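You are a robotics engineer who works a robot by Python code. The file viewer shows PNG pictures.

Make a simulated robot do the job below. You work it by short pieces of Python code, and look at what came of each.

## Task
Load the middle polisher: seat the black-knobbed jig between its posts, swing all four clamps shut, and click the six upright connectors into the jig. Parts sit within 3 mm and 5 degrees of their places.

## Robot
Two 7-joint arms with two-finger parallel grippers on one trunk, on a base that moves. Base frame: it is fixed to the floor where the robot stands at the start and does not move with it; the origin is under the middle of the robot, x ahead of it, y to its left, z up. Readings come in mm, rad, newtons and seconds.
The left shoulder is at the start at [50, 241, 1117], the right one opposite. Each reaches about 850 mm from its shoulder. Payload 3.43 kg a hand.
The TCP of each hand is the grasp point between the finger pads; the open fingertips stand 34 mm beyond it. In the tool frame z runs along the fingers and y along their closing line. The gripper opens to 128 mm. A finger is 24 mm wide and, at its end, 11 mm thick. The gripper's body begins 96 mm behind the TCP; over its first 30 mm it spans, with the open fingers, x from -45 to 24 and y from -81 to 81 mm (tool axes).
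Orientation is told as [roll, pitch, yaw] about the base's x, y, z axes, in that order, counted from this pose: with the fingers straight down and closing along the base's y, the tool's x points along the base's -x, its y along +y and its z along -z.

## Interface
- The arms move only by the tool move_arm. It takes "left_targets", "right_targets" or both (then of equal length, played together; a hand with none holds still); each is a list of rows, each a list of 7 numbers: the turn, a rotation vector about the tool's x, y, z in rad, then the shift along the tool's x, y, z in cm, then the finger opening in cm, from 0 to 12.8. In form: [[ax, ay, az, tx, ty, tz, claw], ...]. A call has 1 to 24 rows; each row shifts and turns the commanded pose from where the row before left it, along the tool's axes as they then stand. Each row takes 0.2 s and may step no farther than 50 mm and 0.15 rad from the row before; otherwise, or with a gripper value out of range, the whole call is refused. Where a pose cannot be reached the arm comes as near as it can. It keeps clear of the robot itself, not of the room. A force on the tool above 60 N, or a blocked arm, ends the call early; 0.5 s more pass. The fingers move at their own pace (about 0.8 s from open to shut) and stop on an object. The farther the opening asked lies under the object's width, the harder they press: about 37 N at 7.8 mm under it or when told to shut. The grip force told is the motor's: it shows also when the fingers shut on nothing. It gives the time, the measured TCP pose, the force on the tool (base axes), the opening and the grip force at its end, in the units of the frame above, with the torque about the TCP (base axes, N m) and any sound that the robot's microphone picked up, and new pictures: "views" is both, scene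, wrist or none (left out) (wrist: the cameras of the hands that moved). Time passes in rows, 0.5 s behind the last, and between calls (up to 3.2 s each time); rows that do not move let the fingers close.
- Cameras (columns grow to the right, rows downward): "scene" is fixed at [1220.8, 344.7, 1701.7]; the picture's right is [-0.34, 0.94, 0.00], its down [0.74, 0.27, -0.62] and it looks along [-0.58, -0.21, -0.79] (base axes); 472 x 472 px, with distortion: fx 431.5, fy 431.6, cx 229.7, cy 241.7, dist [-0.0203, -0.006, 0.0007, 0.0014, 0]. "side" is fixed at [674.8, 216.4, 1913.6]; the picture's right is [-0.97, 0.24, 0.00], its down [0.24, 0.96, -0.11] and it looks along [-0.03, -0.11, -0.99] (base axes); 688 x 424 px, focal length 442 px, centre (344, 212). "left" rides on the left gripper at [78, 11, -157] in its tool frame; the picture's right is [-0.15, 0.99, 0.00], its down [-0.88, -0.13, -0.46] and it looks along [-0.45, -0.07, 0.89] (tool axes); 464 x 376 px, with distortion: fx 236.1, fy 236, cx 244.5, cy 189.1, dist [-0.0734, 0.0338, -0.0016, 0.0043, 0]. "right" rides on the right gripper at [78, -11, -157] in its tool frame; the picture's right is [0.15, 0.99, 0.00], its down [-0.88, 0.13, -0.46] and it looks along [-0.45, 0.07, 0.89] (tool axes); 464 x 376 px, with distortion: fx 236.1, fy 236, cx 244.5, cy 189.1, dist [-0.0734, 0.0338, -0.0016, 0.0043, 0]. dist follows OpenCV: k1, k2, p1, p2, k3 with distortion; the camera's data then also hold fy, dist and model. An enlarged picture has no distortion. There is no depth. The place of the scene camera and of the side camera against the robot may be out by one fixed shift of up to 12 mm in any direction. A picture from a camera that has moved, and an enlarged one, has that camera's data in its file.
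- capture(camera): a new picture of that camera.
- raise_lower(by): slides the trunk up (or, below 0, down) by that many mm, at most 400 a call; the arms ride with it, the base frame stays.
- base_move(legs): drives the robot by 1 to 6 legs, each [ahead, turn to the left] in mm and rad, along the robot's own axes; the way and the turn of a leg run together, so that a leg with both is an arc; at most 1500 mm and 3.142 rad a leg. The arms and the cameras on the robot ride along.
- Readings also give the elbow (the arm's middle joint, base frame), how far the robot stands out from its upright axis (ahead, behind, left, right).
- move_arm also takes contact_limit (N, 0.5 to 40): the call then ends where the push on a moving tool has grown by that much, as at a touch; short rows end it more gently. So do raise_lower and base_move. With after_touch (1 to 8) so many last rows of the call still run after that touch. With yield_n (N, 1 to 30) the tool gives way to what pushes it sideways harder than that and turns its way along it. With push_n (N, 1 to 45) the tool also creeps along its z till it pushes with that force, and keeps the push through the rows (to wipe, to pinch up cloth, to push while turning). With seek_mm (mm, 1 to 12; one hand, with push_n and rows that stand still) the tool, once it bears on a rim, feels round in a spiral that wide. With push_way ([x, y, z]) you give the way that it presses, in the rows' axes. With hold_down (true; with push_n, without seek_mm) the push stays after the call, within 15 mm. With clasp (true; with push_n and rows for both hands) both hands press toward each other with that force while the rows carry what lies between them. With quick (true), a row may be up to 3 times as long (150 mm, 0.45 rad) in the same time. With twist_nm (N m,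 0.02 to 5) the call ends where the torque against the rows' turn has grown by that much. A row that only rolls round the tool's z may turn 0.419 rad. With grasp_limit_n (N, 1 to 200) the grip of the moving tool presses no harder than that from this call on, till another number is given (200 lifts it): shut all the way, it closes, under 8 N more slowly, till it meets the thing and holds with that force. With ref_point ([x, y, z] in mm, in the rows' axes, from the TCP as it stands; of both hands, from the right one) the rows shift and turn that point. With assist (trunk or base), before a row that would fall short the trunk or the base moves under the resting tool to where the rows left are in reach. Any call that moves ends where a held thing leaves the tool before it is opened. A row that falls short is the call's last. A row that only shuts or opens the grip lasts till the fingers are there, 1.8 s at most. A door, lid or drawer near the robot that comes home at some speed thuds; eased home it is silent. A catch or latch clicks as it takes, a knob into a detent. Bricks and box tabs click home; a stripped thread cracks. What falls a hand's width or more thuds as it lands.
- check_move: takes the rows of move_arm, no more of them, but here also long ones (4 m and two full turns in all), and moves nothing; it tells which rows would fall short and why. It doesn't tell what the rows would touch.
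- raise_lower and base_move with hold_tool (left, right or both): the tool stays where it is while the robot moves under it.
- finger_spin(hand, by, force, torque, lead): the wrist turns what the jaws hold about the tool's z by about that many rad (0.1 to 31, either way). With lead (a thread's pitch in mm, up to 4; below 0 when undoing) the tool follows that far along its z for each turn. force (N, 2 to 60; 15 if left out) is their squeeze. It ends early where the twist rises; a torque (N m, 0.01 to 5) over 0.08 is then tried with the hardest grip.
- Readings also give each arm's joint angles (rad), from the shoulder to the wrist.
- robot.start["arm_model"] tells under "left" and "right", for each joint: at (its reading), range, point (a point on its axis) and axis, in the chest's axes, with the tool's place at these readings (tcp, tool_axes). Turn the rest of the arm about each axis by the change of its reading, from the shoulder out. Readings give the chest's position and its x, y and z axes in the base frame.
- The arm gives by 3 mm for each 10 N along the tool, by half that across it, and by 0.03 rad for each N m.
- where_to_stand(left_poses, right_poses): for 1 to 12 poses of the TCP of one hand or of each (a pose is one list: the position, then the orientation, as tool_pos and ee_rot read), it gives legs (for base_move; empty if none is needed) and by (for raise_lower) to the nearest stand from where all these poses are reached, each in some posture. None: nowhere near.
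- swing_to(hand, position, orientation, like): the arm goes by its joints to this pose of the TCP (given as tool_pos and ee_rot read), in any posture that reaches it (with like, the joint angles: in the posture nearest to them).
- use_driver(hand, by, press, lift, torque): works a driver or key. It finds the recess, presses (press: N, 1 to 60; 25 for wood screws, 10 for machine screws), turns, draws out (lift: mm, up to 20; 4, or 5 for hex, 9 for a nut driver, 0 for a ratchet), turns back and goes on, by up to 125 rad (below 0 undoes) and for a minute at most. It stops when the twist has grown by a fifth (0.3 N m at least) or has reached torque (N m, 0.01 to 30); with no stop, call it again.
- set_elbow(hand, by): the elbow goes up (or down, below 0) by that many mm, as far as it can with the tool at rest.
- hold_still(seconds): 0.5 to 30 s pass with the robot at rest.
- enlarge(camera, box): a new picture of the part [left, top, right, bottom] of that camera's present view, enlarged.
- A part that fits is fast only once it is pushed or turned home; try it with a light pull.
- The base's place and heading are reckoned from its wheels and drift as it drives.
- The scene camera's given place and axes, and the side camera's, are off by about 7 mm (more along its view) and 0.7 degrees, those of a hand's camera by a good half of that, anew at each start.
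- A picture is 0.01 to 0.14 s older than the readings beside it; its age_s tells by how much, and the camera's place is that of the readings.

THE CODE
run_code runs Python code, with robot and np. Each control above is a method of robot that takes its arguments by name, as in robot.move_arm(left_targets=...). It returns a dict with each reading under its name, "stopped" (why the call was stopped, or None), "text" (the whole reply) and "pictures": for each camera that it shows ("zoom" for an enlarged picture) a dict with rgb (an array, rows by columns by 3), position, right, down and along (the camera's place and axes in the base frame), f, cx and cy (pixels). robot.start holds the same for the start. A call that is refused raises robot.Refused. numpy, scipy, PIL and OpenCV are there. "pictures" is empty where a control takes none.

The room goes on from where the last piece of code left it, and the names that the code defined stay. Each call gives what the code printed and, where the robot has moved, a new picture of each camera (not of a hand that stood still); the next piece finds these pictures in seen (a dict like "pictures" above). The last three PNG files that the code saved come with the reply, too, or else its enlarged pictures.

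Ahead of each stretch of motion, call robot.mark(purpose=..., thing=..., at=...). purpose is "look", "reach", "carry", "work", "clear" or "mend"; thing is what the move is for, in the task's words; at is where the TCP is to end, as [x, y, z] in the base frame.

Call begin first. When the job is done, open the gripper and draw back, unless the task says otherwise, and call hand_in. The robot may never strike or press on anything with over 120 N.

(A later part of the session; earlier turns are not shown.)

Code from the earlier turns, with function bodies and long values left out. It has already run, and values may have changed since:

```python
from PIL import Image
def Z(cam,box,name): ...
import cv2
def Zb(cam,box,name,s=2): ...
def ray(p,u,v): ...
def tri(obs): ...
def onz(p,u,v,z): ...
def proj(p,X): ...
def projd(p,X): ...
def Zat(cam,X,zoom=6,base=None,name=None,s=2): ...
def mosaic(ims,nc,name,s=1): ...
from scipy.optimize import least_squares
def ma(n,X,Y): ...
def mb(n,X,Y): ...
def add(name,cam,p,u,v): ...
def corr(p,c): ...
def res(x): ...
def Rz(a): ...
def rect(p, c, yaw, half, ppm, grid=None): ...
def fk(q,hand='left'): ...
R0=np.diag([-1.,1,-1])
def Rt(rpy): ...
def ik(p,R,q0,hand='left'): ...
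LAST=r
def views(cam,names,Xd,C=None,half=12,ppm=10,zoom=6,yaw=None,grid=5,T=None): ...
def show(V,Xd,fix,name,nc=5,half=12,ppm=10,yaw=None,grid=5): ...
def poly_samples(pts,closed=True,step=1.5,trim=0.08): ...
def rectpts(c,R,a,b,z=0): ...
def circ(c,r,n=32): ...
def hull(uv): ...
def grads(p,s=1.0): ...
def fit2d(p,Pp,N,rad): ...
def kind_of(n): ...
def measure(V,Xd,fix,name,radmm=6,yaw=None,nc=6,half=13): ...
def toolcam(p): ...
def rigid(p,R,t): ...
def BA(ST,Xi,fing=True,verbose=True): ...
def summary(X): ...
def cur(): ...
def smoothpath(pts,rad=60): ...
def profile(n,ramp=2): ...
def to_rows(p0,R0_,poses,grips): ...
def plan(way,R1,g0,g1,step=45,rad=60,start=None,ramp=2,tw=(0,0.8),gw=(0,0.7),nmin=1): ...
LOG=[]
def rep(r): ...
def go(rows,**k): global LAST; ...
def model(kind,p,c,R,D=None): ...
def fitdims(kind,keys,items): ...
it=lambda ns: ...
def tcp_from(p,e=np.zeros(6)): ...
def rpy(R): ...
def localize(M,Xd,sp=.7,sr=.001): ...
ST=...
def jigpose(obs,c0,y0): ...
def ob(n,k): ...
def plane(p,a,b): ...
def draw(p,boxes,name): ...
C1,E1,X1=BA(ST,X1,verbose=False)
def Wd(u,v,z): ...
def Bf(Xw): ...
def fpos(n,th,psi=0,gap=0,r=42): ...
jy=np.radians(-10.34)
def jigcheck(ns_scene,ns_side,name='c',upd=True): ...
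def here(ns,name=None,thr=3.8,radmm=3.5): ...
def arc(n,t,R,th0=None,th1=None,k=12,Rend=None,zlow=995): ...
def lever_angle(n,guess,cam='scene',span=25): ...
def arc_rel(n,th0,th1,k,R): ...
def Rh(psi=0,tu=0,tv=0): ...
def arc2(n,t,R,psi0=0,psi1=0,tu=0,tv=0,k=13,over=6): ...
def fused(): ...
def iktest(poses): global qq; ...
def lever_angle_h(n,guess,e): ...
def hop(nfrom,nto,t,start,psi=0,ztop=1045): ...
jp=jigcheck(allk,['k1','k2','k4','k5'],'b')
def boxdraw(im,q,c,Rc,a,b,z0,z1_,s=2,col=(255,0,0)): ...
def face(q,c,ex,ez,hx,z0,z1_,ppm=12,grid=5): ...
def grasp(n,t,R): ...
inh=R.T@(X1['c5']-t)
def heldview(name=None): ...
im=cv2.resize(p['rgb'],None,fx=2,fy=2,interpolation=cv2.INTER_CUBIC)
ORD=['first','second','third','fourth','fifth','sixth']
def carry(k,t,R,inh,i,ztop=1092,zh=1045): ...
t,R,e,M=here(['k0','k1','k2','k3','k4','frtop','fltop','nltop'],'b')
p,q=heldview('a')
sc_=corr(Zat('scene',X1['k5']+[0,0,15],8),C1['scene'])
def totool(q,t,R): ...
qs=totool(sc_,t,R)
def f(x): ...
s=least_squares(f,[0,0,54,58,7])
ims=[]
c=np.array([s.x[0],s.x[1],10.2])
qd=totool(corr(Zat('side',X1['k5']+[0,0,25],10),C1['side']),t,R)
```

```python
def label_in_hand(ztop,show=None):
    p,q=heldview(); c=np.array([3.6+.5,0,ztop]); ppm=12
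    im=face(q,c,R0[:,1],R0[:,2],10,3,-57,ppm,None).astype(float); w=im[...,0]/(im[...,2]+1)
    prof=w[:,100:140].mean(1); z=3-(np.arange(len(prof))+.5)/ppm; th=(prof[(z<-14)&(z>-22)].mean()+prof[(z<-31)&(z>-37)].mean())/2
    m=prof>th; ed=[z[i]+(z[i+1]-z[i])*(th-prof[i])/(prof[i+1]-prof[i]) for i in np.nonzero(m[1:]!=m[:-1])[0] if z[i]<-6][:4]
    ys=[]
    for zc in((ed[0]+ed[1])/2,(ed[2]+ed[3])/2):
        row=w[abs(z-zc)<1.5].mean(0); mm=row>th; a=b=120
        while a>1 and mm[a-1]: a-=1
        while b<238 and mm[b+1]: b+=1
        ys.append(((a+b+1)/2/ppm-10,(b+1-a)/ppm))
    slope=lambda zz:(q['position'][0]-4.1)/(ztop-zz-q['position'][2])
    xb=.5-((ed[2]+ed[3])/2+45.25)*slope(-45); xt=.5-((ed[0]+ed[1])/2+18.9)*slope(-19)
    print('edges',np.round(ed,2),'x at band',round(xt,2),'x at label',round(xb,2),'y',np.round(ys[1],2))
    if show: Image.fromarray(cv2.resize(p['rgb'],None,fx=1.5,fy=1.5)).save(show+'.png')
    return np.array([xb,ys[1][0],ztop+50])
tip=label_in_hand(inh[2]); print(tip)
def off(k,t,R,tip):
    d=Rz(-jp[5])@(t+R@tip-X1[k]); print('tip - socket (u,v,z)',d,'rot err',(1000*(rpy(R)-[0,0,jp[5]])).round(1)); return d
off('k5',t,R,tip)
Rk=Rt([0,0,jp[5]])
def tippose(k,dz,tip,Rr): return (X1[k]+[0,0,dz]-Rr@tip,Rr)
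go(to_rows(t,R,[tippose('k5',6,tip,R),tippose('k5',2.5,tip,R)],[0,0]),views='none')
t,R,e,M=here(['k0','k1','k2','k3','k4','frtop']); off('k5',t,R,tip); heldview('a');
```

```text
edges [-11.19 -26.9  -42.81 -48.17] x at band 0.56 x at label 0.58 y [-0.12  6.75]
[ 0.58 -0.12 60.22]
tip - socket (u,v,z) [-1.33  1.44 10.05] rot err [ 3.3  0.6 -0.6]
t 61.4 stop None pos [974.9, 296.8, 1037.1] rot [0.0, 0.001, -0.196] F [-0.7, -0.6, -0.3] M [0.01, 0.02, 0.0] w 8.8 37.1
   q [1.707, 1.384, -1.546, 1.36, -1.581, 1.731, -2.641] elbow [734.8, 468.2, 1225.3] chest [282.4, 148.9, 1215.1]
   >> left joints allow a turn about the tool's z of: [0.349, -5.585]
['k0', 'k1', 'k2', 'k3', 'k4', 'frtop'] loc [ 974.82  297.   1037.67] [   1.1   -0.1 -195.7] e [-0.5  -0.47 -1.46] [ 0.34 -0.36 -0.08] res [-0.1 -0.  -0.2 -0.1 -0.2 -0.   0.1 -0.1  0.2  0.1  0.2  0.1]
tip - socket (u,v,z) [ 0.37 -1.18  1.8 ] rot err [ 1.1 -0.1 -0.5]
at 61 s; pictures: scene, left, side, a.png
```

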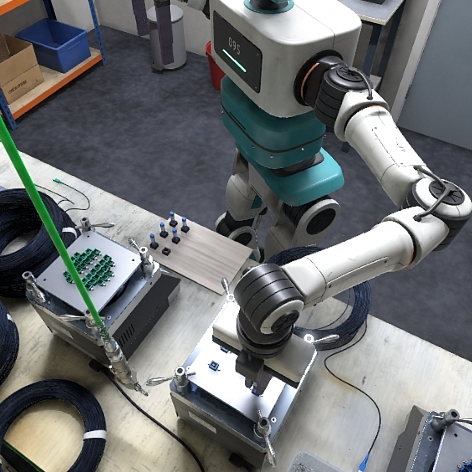

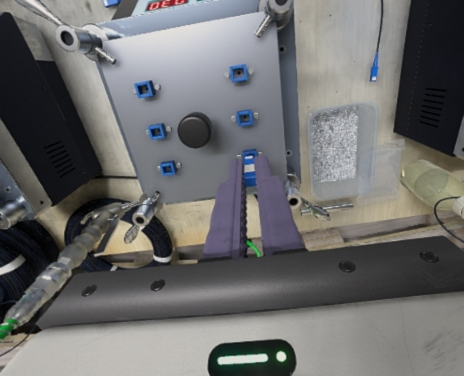

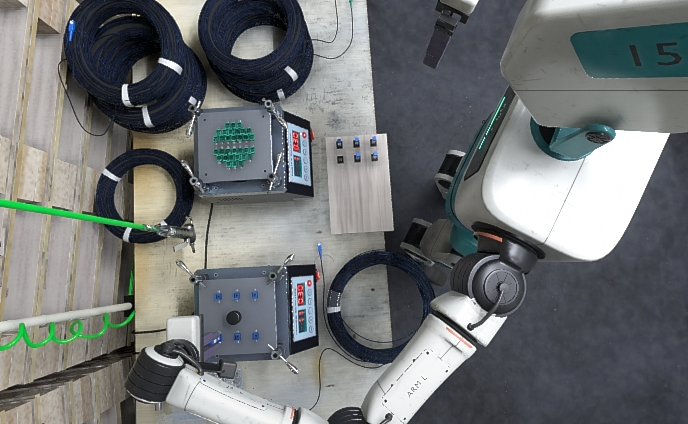

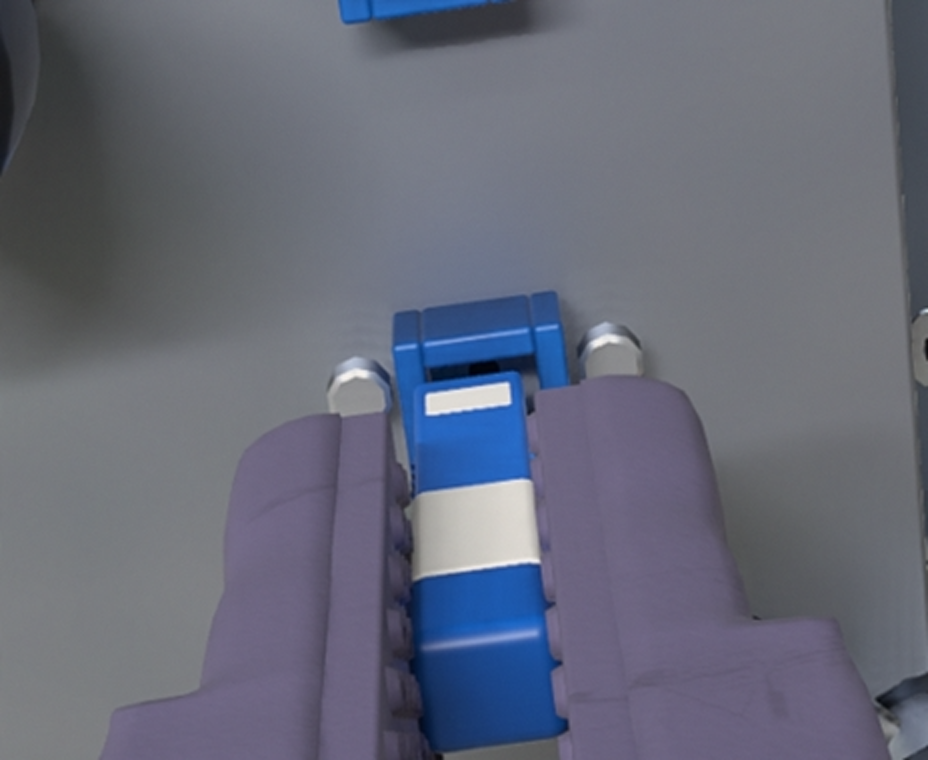

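```python
d=Rz(-jp[5])@(t+R@tip-X1['k5'])
def rel(steps,R,g=0):
    return [[0,0,0,*map(float,R.T@Rz(jp[5])@np.array(s,float)/10),g] for s in steps]
robot.mark(purpose='work',thing='first connector',at=tippose('k5',-9,tip,R)[0].tolist())
go(rel([[-.8*d[0],-.85*d[1],-.4],[0,0,-.4],[0,0,-1],[0,0,-1.5],[0,0,-2],[0,0,-2],[0,0,-1.5],[0,0,-1.5],[0,0,-1.5],[0,0,-1.5]],R),contact_limit=6,views='none')
t,R,e,M=here(['k0','k1','k2','k3','k4','frtop']); off('k5',t,R,tip); heldview('a');
```

```text
t 63.4 stop stopped in row 7 (left hand): the force on the tool changed by as much as was asked; the commanded pose now lies on the row's line, as far along as the tool got pos [974.6, 297.0, 1033.8] rot [0.0, 0.001, -0.196] F [-0.4, -0.3, -0.1] M [0.0, -0.01, 0.02] w 8.8 37.2
   q [1.737, 1.389, -1.599, 1.363, -1.573, 1.709, -2.641] elbow [732.9, 473.1, 1227.3] chest [281.5, 148.2, 1216.2]
   >> left joints allow a turn about the tool's z of: [0.349, -5.585]
   >> stopped in row 7 (left hand): the force on the tool changed by as much as was asked; the commanded pose now lies on the row's line, as far along as the tool got
['k0', 'k1', 'k2', 'k3', 'k4', 'frtop'] loc [ 974.88  298.03 1033.92] [   2.5    1.1 -196.3] e [ 0.76 -0.32 -0.64] [ 0.14  0.18 -0.01] res [ 0.   0.3 -0.1 -0.2 -0.2 -0.1  0.2 -0.1  0.1 -0.2  0.1  0.2]
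tip - socket (u,v,z) [ 0.16 -0.07 -1.96] rot err [ 2.5  1.1 -1. ]
at 63 s; pictures: scene, left, side, a.png
```

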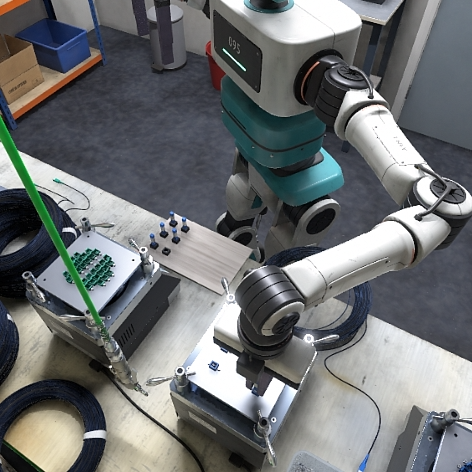

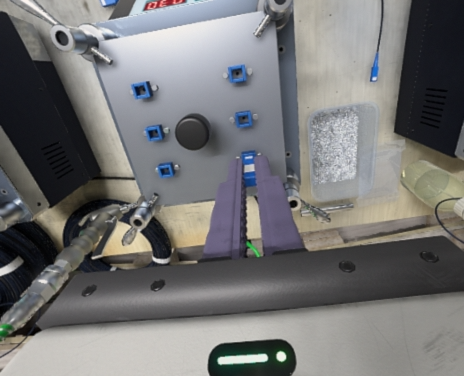

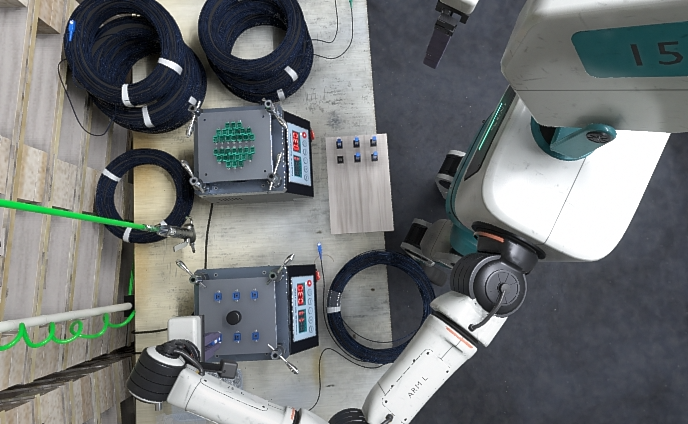

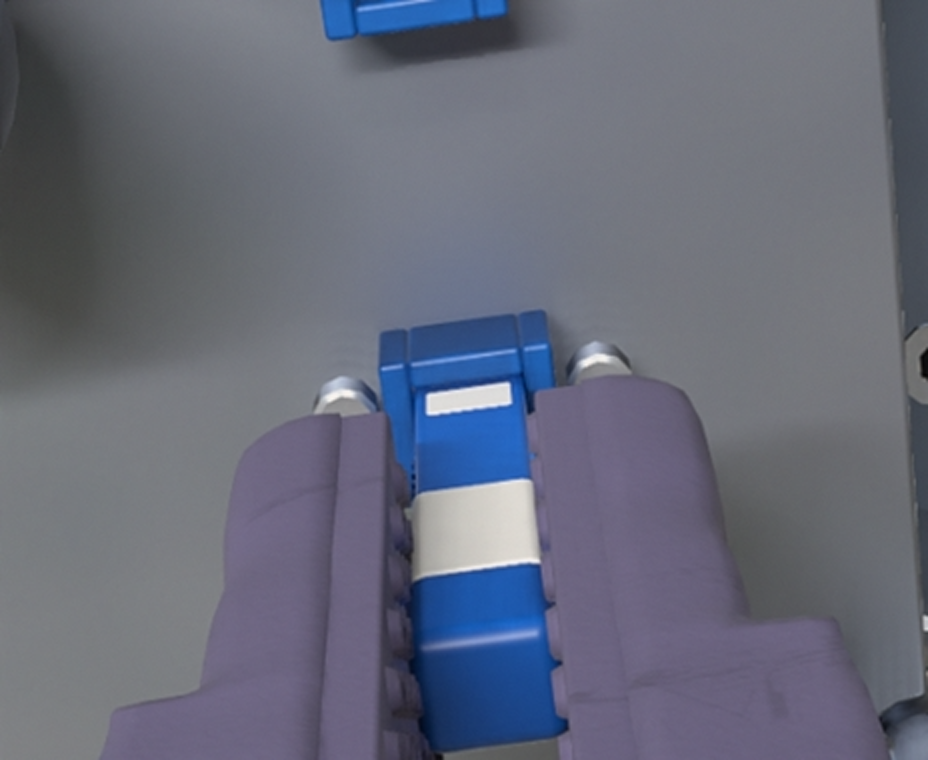

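```python
go(rel([[0,0,-1.5]]*10,R),contact_limit=22,views='none')
t,R,e,M=here(['k0','k1','k2','k3','k4','frtop']); off('k5',t,R,tip); heldview('a'); Zat('scene',X1['k5']+[0,0,15],8,name='b');
```

```text
t 65.7 stop None pos [975.0, 296.8, 1027.4] rot [0.005, -0.005, -0.194] F [-1.3, 4.1, 18.3] M [0.25, 0.0, -0.07] w 8.8 37.1
   q [1.716, 1.389, -1.602, 1.363, -1.574, 1.686, -2.637] elbow [735.8, 471.9, 1228.6] chest [280.5, 148.1, 1216.4]
   >> left joints allow a turn about the tool's z of: [0.349, -5.585]
   >> heard: snap
['k0', 'k1', 'k2', 'k3', 'k4', 'frtop'] loc [ 974.47  297.89 1027.14] [   4.9   -5.2 -194. ] e [-0.33 -0.46  0.01] [ 0.33 -0.12 -0.05] res [-0.2  0.2 -0.2 -0.2 -0.  -0.1  0.1  0.1  0.1 -0.1  0.2 -0.1]
tip - socket (u,v,z) [ 0.17 -0.15 -8.74] rot err [ 4.9 -5.2  1.2]
at 66 s; pictures: scene, left, side, a.png, b.png
```

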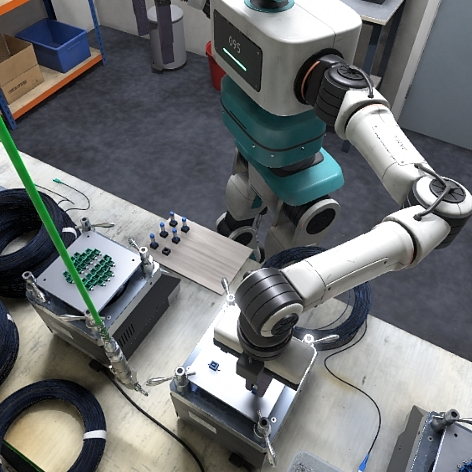

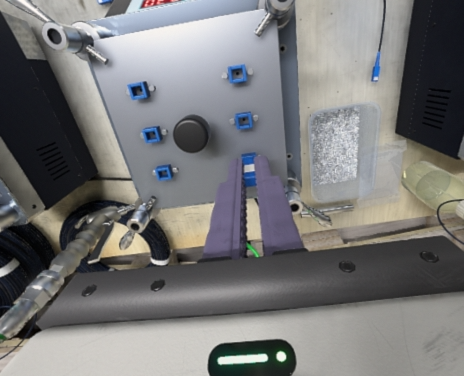

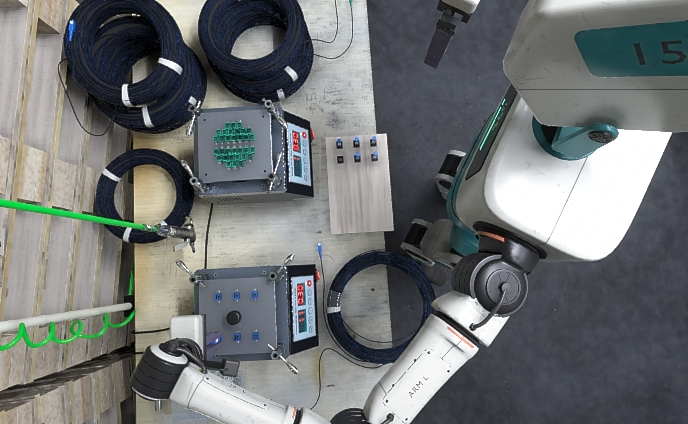

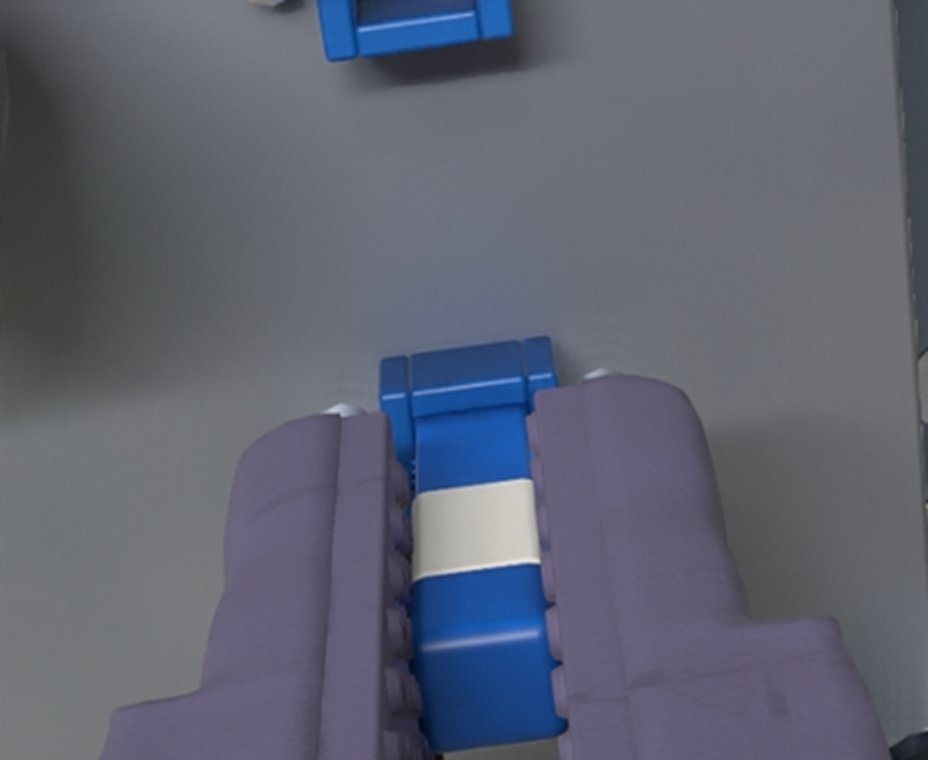

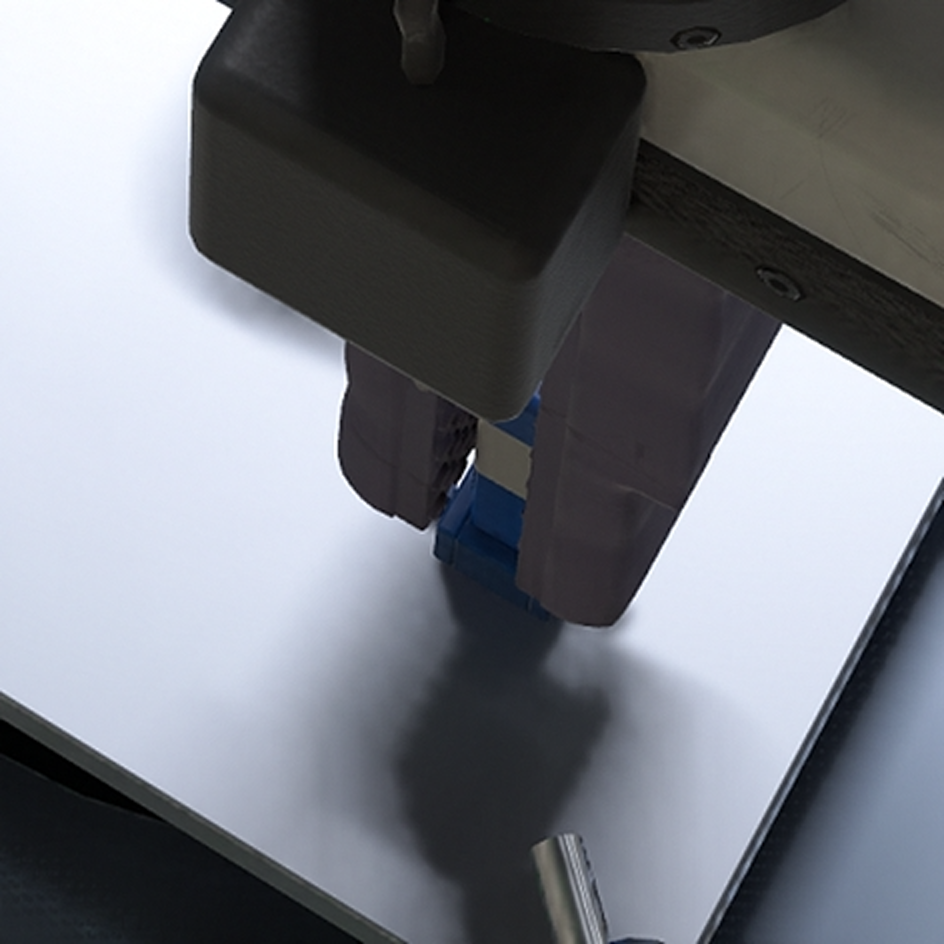

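```python
go(rel([[0,0,4],[0,0,3.5],[0,0,2],[0,0,1]],R),views='none')
t,R,e,M=here(['k0','k1','k2','k3','k4','frtop']); off('k5',t,R,tip);
```

```text
t 66.7 stop None pos [975.0, 297.9, 1027.4] rot [0.003, 0.004, -0.194] F [0.6, 1.0, -5.6] M [0.04, -0.01, 0.01] w 8.8 36.8
   q [1.717, 1.388, -1.597, 1.36, -1.571, 1.698, -2.641] elbow [737.8, 469.9, 1226.6] chest [282.4, 149.6, 1216.5]
   >> left joints allow a turn about the tool's z of: [0.349, -5.585]
['k0', 'k1', 'k2', 'k3', 'k4', 'frtop'] loc [ 975.14  297.78 1027.13] [   3.7    6.1 -194.5] e [-0.87  0.21 -0.51] [-0.07 -0.47 -0.2 ] res [-0.2  0.1 -0.  -0.2 -0.1 -0.   0.1  0.3  0.  -0.3  0.   0.2]
tip - socket (u,v,z) [ 0.16 -0.19 -8.74] rot err [3.7 6.1 0.7]
at 67 s; pictures: scene, side, 394_zoom.png, 395_zoom.png, 396_zoom.png
```

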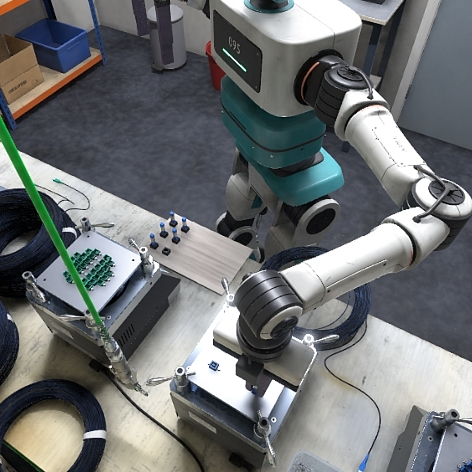

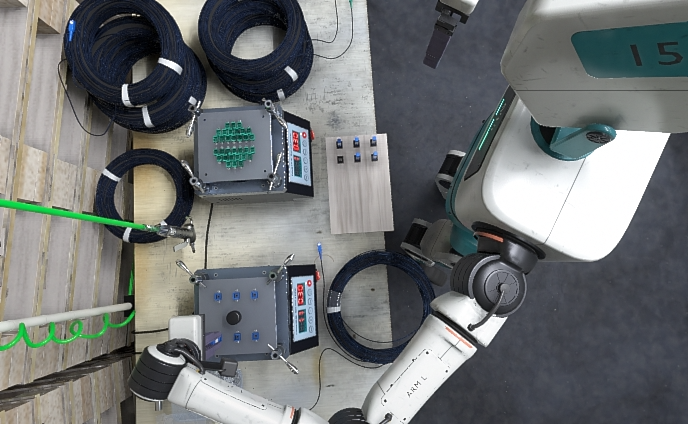

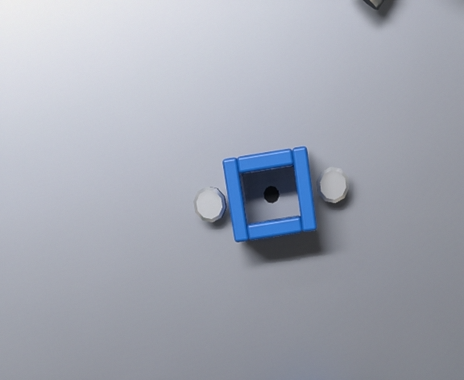

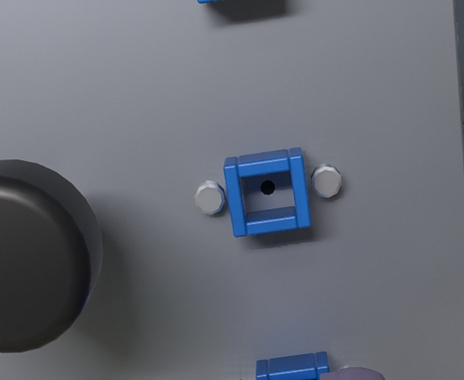

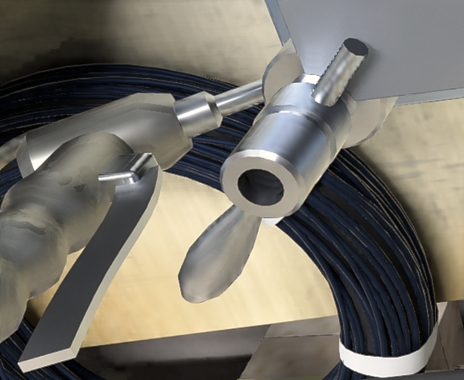

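```python
def fetch(n,t,R,i,left):
    c=X1[n]; hov=c+[0,0,42]; ts=t+[0,0,2]
    rows=[[0,0,0,0,0,0,2.1]]+plan([np.r_[t[:2],1076],Wd(-180,-205,1072),c+[0,0,100],hov],Rt([0,0,jy]),21,21,step=46,start=(ts,Rt([0.002,0.001,rpy(R)[2]])),rad=[22,90,40],ramp=3,tw=(.15,.8))
    ck=robot.check_move(left_targets=rows)['text']; print(len(rows),ck); assert 'every row' in ck
    robot.mark(purpose='reach',thing=ORD[i]+' connector',at=(c+[0,0,10]).tolist())
    r=go(rows,views='none'); assert r['stopped'] is None
    t,R,e,M=here(left); print('hover error',t-hov); assert np.linalg.norm(t-hov)<5
    return t,R
def held_caps(left,n):
    t,R,e,M=here([m for m in left if m!=n]); inh=R.T@(X1[n]-t); print('in hand',inh)
    assert 8<LAST['left_gripper_width']<10 and abs(inh[0])<3
    return t,R,inh
left=['c0','c1','c2','c3','c4']
t,R=fetch('c2',t,R,1,left)
grasp('c2',t,R)
t,R,inh=held_caps(left,'c2')
carry('k2',t,R,inh,1,ztop=1085,zh=1041)
left.remove('c2')
KN=['k0','k1','k3','k4','frtop','fltop']
t,R,e,M=here(KN,'b'); tip=label_in_hand(inh[2],'a'); d=off('k2',t,R,tip)
```

```text
19 every row is in reach
t 71.7 stop None pos [624.4, -94.7, 850.3] rot [0.004, 0.004, -0.186] F [-0.1, -0.2, 0.4] M [-0.03, -0.01, 0.0] w 20.7 0.1
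   q [1.393, 0.342, -1.765, 1.681, -1.765, 1.344, -1.227] elbow [754.5, 165.6, 1160.2] chest [281.6, 148.7, 1215.2]
   >> left joints allow a turn about the tool's z of: [1.745, -4.538]
['c0', 'c1', 'c2', 'c3', 'c4'] loc [624.49 -93.65 851.33] [   5.5    4.2 -183.6] e [-0.22  0.32  0.48] [-0.22  0.04 -0.49] res [-1.4 -5.   1.6  0.4  0.6 -0.2 -0.5  1.7  0.   0. ]
hover error [-0.06 -1.23  1.16]
t 73.4 stop None pos [625.2, -91.2, 817.8] rot [-0.002, -0.001, -0.176] F [0.8, 0.6, -0.6] M [-0.01, -0.03, -0.02] w 8.8 37.2
   q [1.346, 0.332, -1.815, 1.642, -1.817, 1.274, -1.22] elbow [754.2, 166.3, 1145.3] chest [281.5, 147.8, 1216.5]
   >> left joints allow a turn about the tool's z of: [1.745, -4.887]
['c0', 'c1', 'c3', 'c4'] loc [625.09 -91.57 817.04] [  -2.2   -0.9 -177.2] e [ 0.5   0.55 -0.33] [-0.28  0.2  -0.1 ] res [ 5.6 -0.2 -0.5  1.3 -1.3 -0.8  0.1  0.1]
in hand [ 0.39 -0.92  8.87]
18 every row is in reach
t 77.4 stop None pos [957.0, 216.0, 1040.6] rot [-0.004, -0.002, -0.195] F [-0.5, 0.5, -0.8] M [-0.03, -0.01, 0.01] w 8.7 37.2
   q [1.723, 1.253, -1.578, 1.424, -1.543, 1.709, -2.44] elbow [756.6, 435.8, 1233.5] chest [282.8, 147.7, 1216.4]
   >> left joints allow a turn about the tool's z of: [0.524, -5.411]
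['k0', 'k1', 'k3', 'k4', 'fltop'] loc [ 956.51  216.29 1040.81] [  -4.1   -2.9 -194.5] e [-0.4  -0.21 -1.17] [ 0.14 -0.1   0.4 ] res [-0.1 -0.  -0.  -0.4  0.1 -0.  -0.1 -0.   0.1  0.4]
edges [-12.18 -27.65 -43.25 -48.51] x at band 0.92 x at label 0.73 y [-0.17  6.67]
tip - socket (u,v,z) [-1.9  -0.26  6.28] rot err [-4.1 -2.9  0.8]
at 77 s; pictures: scene, left, side, b.png, a.png
```

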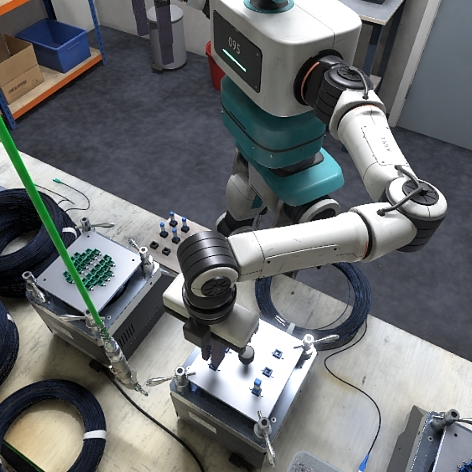

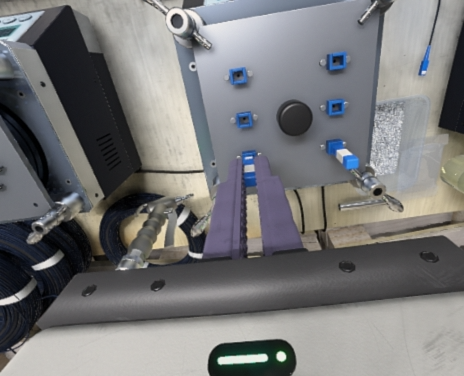

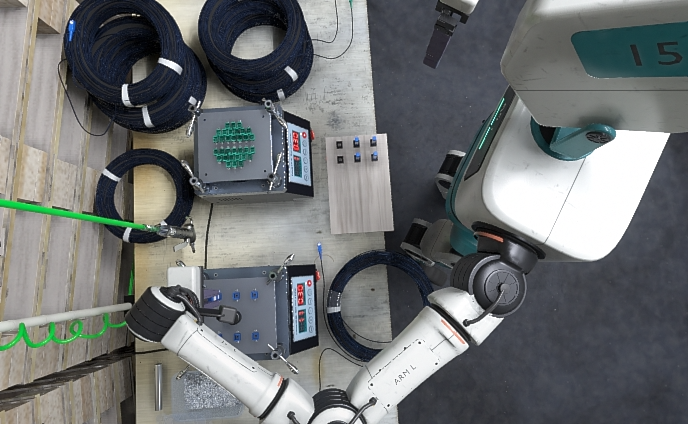

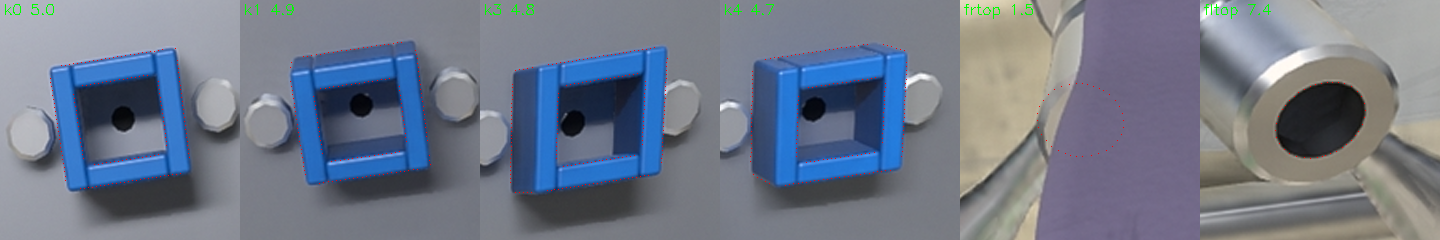

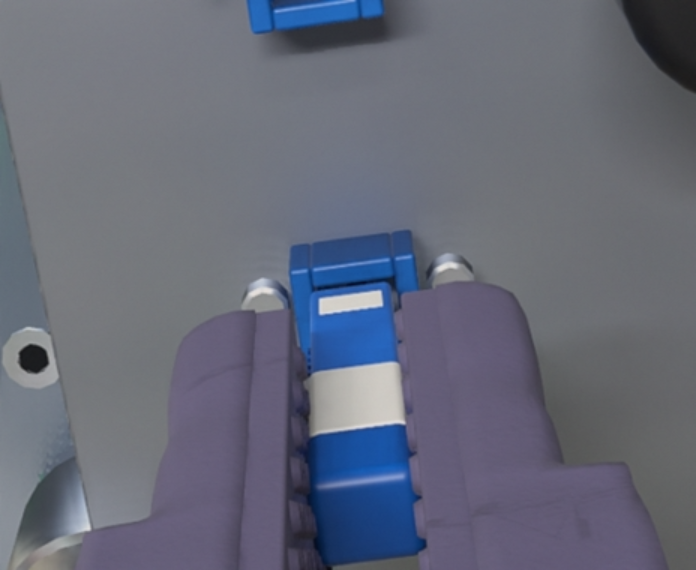

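```python
def insert(k,t,R,tip,KN,i):
    d=Rz(-jp[5])@(t+R@tip-X1[k])
    if np.abs(d[:2]).max()>.6:
        h=d[2]-2.0
        go(rel([[-.6*d[0],-.6*d[1],-h*.55],[-.2*d[0],-.2*d[1],-h*.45]],R),views='none')
        t,R,e,M=here(KN); d=off(k,t,R,tip); assert np.abs(d[:2]).max()<1.5
    robot.mark(purpose='work',thing=ORD[i]+' connector',at=tippose(k,-8.7,tip,R)[0].tolist())
    h=max(d[2]-1.0,0)
    st=[[-.8*d[0],-.8*d[1],-h*.5],[0,0,-h*.5],[0,0,-1.2],[0,0,-1.6]]; rest=16.5+d[2]-h-2.8
    r=go(rel(st+[[0,0,-rest/7]]*7,R),contact_limit=24,views='none')
    t,R,e,M=here(KN); d=off(k,t,R,tip)
    return t,R,d,('snap' in r['text'] or 'click' in r['text'])
def pull(k,R,tip,KN):
    up=max(LAST['left_contact_force'][2],0)*KZ+5*KZ
    go(rel([[0,0,up*x] for x in(.4,.33,.18,.09)],R),views='none')
    t,R,e,M=here(KN); d=off(k,t,R,tip); return t,R,d
t,R,d,snap=insert('k2',t,R,tip,KN,1)
if snap and d[2]<-8 and LAST['stopped'] is None:
    KZ=(16.5+d[2])/LAST['left_contact_force'][2]; print('KZ',KZ); KZ=float(np.clip(KZ,.25,.5))
    t,R,d=pull('k2',R,tip,KN)
heldview('a');
```

```text
t 78.2 stop None pos [958.3, 216.4, 1036.4] rot [-0.004, -0.002, -0.194] F [0.6, 0.6, 0.9] M [0.06, 0.01, 0.02] w 8.7 37.3
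   q [1.714, 1.25, -1.581, 1.417, -1.545, 1.698, -2.443] elbow [752.4, 436.0, 1232.3] chest [282.7, 147.8, 1216.4]
   >> left joints allow a turn about the tool's z of: [0.524, -5.411]
['k0', 'k1', 'k3', 'k4', 'fltop'] loc [ 958.25  216.21 1036.57] [  -2.6   -1.6 -193.1] e [ 0.31 -0.38 -0.1 ] [ 0.09 -0.16  1.17] res [ 0.3 -0.3  0.  -0.4 -0.   0.2 -0.2 -0.  -0.   0.5]
tip - socket (u,v,z) [-0.26  0.08  2.04] rot err [-2.6 -1.6  2.1]
t 80.7 stop None pos [958.5, 216.0, 1026.3] rot [-0.003, -0.008, -0.194] F [0.9, 2.0, 16.3] M [0.12, 0.0, 0.04] w 8.7 37.1
   q [1.689, 1.257, -1.583, 1.426, -1.55, 1.669, -2.442] elbow [755.0, 436.1, 1231.6] chest [279.5, 148.9, 1217.4]
   >> left joints allow a turn about the tool's z of: [0.524, -5.411]
   >> heard: snap
['k0', 'k1', 'k3', 'k4', 'fltop'] loc [ 957.79  216.16 1027.29] [  -4.    -8.8 -193.9] e [ 0.16 -0.88 -0.41] [ 0.11  0.36 -0.2 ] res [ 0.1  0.2  0.2 -0.4 -0.2 -0.1 -0.2 -0.   0.3  0.2]
tip - socket (u,v,z) [-0.28 -0.14 -7.24] rot err [-4.  -8.8  1.4]
at 81 s; pictures: scene, left, side, a.png
```

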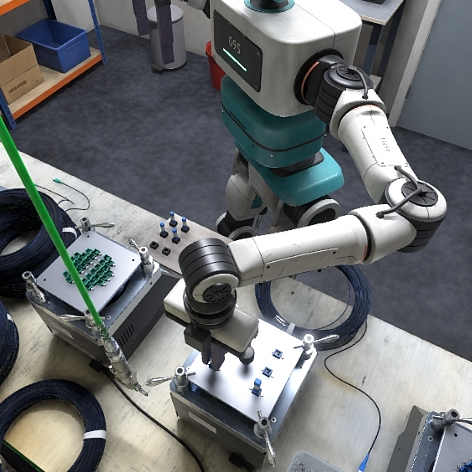

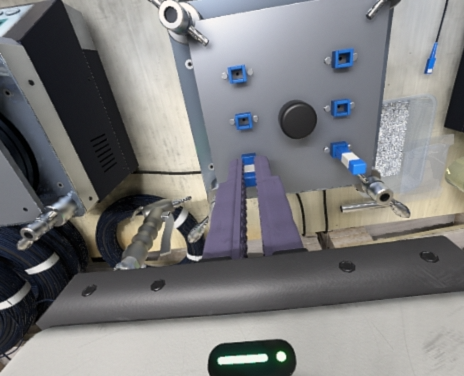

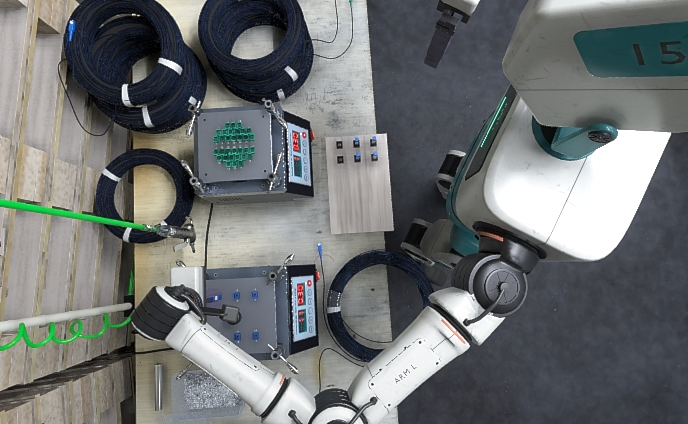

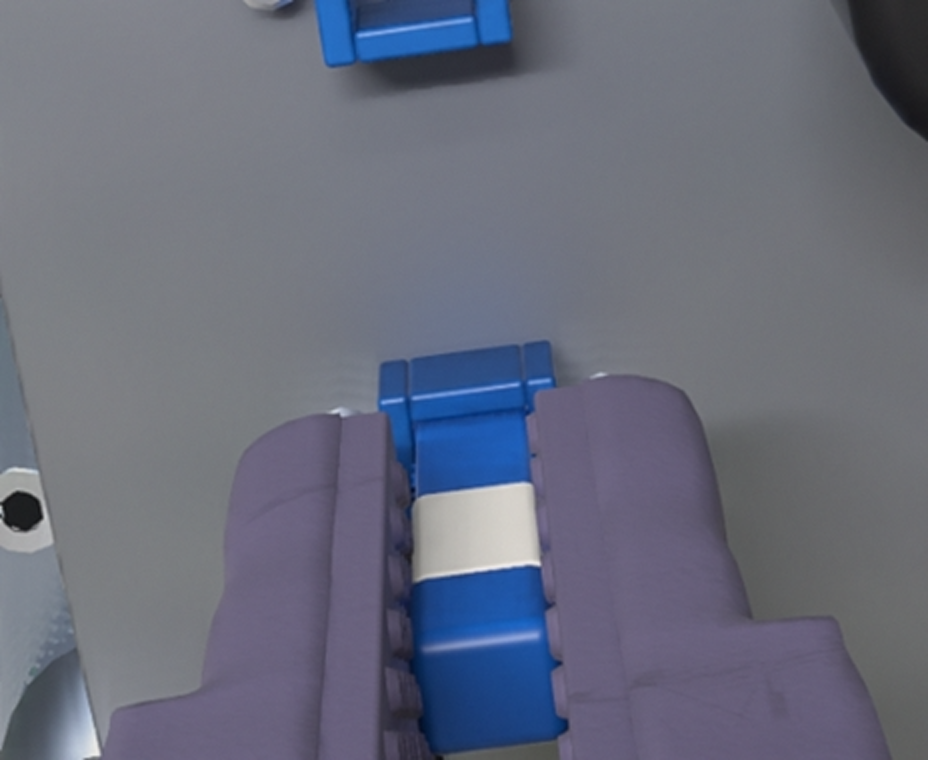

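```python
Rkk=Rz(jp[5])
def faces(ks,name,cam='scene'):
    ims=[]
    for k in ks:
        q=corr(Zat(cam,X1[k]+[0,0,18],10),C1[cam]); sg=1 if cam=='scene' else -1
        ims.append(face(q,X1[k]+Rkk@[3.7*sg,0,0],Rkk[:,1],Rkk[:,2],10,48,-10))
    mosaic(ims,len(ims),name)
faces(['k5','k2'],'a'); faces(['k2'],'b','side')
```

```text
at 81 s; pictures: a.png, b.png
```

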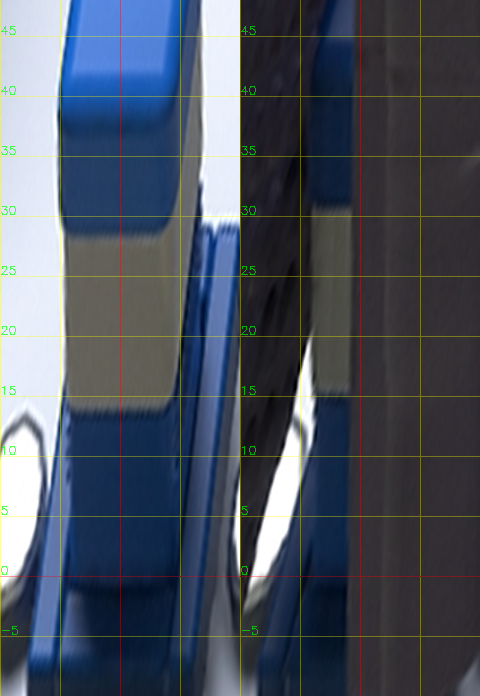

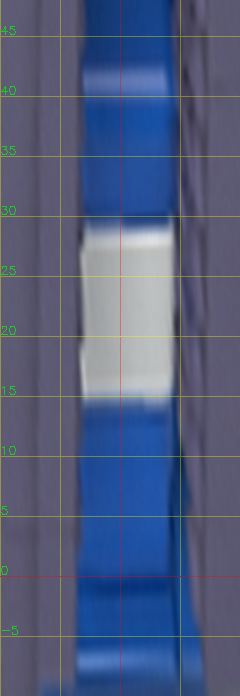

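```python
KZ=0.5
t,R,d=pull('k2',R,tip,KN)
def capcheck(ids,camlist,e=None,name='a'):
    Xc={f'h{i}':X1[f'k{i}']+[0,0,41.2] for i in ids}; Ms={};ims=[]
    fx={c:(lambda p,c=c:corr(corr(p,e) if c=='left' else p,C1[c])) for c in camlist}
    for c in camlist:
        Ms[c],im=measure(views(c,list(Xc),Xc),Xc,fx[c],None,2,yaw=jp[5],nc=len(ids)); ims+=im
    mosaic(ims,len(ids),name)
    for n in Xc:
        Xp,er=tri([(fx[c](Ms[c][n][0]),*Ms[c][n][1]) for c in camlist]); print(n,'cap top - socket',Rz(-jp[5])@(Xp-X1['k'+n[1]]),np.round(er,2))
t,R,e,M=here(KN)
capcheck([5],['scene','left'],e)
```

```text
t 81.6 stop None pos [958.9, 215.8, 1026.3] rot [-0.003, -0.001, -0.195] F [0.2, -0.3, -1.5] M [0.03, -0.01, 0.02] w 8.7 37.1
   q [1.691, 1.253, -1.58, 1.424, -1.548, 1.677, -2.443] elbow [757.9, 436.5, 1228.0] chest [282.3, 148.3, 1215.2]
   >> left joints allow a turn about the tool's z of: [0.524, -5.411]
['k0', 'k1', 'k3', 'k4', 'fltop'] loc [ 958.16  216.02 1027.12] [  -2.6   -1.9 -194.3] e [-0.36 -0.51 -1.44] [ 0.1   0.22 -0.32] res [-0.   0.  -0.  -0.1 -0.1 -0.1 -0.2  0.   0.4  0.1]
tip - socket (u,v,z) [-0.29 -0.12 -7.41] rot err [-2.6 -1.9  0.9]
['k0', 'k1', 'k3', 'k4', 'fltop'] loc [ 958.16  216.02 1027.12] [  -2.6   -1.9 -194.3] e [-0.36 -0.51 -1.44] [ 0.1   0.22 -0.32] res [-0.   0.  -0.  -0.1 -0.1 -0.1 -0.2  0.   0.4  0.1]
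h5 cap top - socket [ 0.48 -0.18 41.74] [0.05 0.05]
at 82 s; pictures: scene, side, a.png
```

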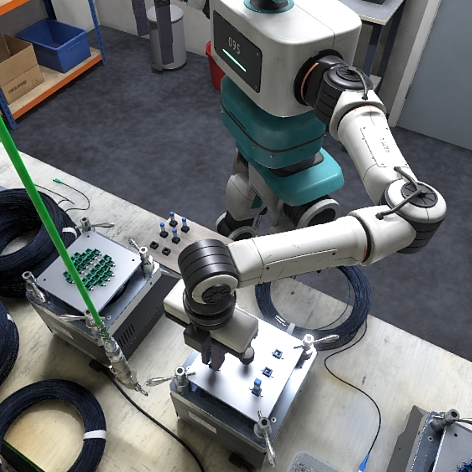

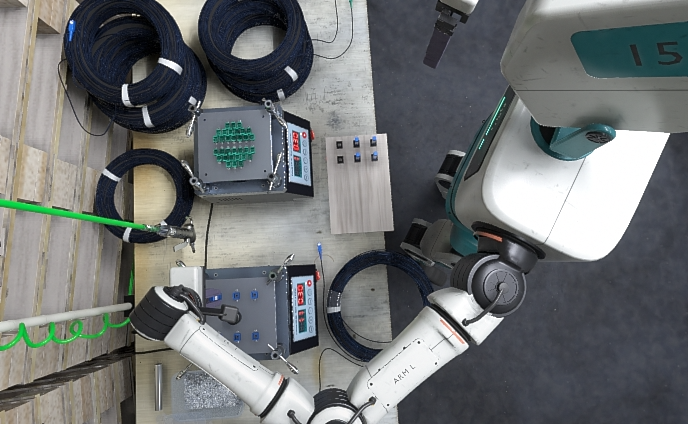

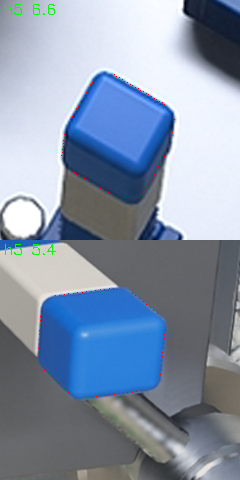

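```python
z0=t[2]
go(rel([[0,0,1.1],[0,0,.8]],R),views='none')
t,R,e,M=here(KN); d=off('k2',t,R,tip)
assert LAST['left_contact_force'][2]<-3 and t[2]-z0<.6
t,R=fetch('c4',t,R,2,left)
capcheck([5,2],['scene','side'],name='c')
grasp('c4',t,R)
t,R,inh=held_caps(left,'c4')
carry('k4',t,R,inh,2,ztop=1085,zh=1041)
left.remove('c4')
KN=['k0','k1','k3','nrtop','nltop','frtop']
t,R,e,M=here(KN,'b'); tip=label_in_hand(inh[2],'a'); d=off('k4',t,R,tip)
```

```text
t 82.1 stop None pos [959.0, 215.8, 1026.3] rot [-0.003, 0.001, -0.195] F [-0.8, -0.9, -7.4] M [0.0, 0.0, 0.05] w 8.7 36.8
   q [1.691, 1.253, -1.58, 1.422, -1.546, 1.679, -2.443] elbow [755.5, 435.8, 1231.9] chest [282.7, 148.3, 1215.3]
   >> left joints allow a turn about the tool's z of: [0.524, -5.411]
['k0', 'k1', 'k3', 'k4', 'fltop'] loc [ 958.41  216.   1027.15] [  -2.8    2.3 -195. ] e [-0.75 -0.19 -0.09] [-0.28  0.34 -1.2 ] res [ 0.1  0.6 -0.1 -0.3 -0.3 -0.  -0.3 -0.4  0.7  0.1]
tip - socket (u,v,z) [-0.29 -0.1  -7.38] rot err [-2.8  2.3  0.2]
18 every row is in reach
t 86.7 stop None pos [587.8, -48.0, 850.4] rot [-0.004, -0.002, -0.186] F [-0.1, -0.6, 0.1] M [-0.03, -0.01, -0.04] w 20.7 0.2
   q [1.382, 0.417, -1.796, 1.929, -1.847, 1.353, -1.044] elbow [763.3, 185.6, 1157.0] chest [282.2, 148.2, 1214.9]
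   >> left joints allow a turn about the tool's z of: [1.92, -4.363]
['c0', 'c1', 'c3', 'c4'] loc [588.16 -46.45 851.05] [  -4.3   -0.6 -186.9] e [ 0.52  0.22 -0.63] [-0.06  0.26 -0.32] res [-0.2  0.3 -0.2  0.3  0.  -0.3  0.5 -0.3]
hover error [ 0.68 -1.45  0.9 ]
h5 cap top - socket [ 0.54 -0.21 41.75] [0.03 0.03]
h2 cap top - socket [ 0.04  0.24 41.69] [0.1 0.1]
t 88.5 stop None pos [587.0, -43.5, 819.6] rot [-0.002, -0.002, -0.178] F [-0.6, -0.4, 0.2] M [0.01, 0.01, 0.02] w 8.9 37.0
   q [1.325, 0.405, -1.836, 1.885, -1.913, 1.306, -1.04] elbow [760.9, 188.2, 1138.4] chest [282.1, 148.3, 1214.9]
   >> left joints allow a turn about the tool's z of: [1.92, -4.538]
['c0', 'c1', 'c3'] loc [587.58 -44.14 818.92] [  -3.3   -2.5 -177.5] e [-0.2   0.84 -0.45] [-0.26 -0.18  0.02] res [-0.1  0.2 -0.4  0.   0.4 -0.2]
in hand [-0.03 -0.83 10.77]
18 every row is in reach
t 92.5 stop None pos [936.7, 305.6, 1041.6] rot [0.005, 0.0, -0.191] F [-0.4, -1.0, -0.1] M [-0.02, 0.03, -0.02] w 8.8 37.0
   q [1.621, 1.501, -1.433, 1.564, -1.574, 1.761, -2.546] elbow [713.2, 498.8, 1222.2] chest [282.1, 148.3, 1215.7]
   >> left joints allow a turn about the tool's z of: [0.349, -5.411]
['k0', 'k1', 'k3', 'nrtop', 'nltop', 'frtop'] loc [ 936.21  306.51 1041.46] [   5.1   -0.7 -189.6] e [-1.07 -0.44 -1.54] [ 0.57 -0.78  0.29] res [ 0.2 -0.2 -0.2 -0.2  0.   0.2 -0.4  0.1  0.2  0.1  0.  -0.1]
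edges [-10.22 -25.71 -41.33 -46.56] x at band 0.12 x at label 0.04 y [-0.17  6.67]
tip - socket (u,v,z) [-0.77  0.86  5.03] rot err [ 5.1 -0.7  5.6]
at 93 s; pictures: scene, left, side, c.png, b.png, a.png
```

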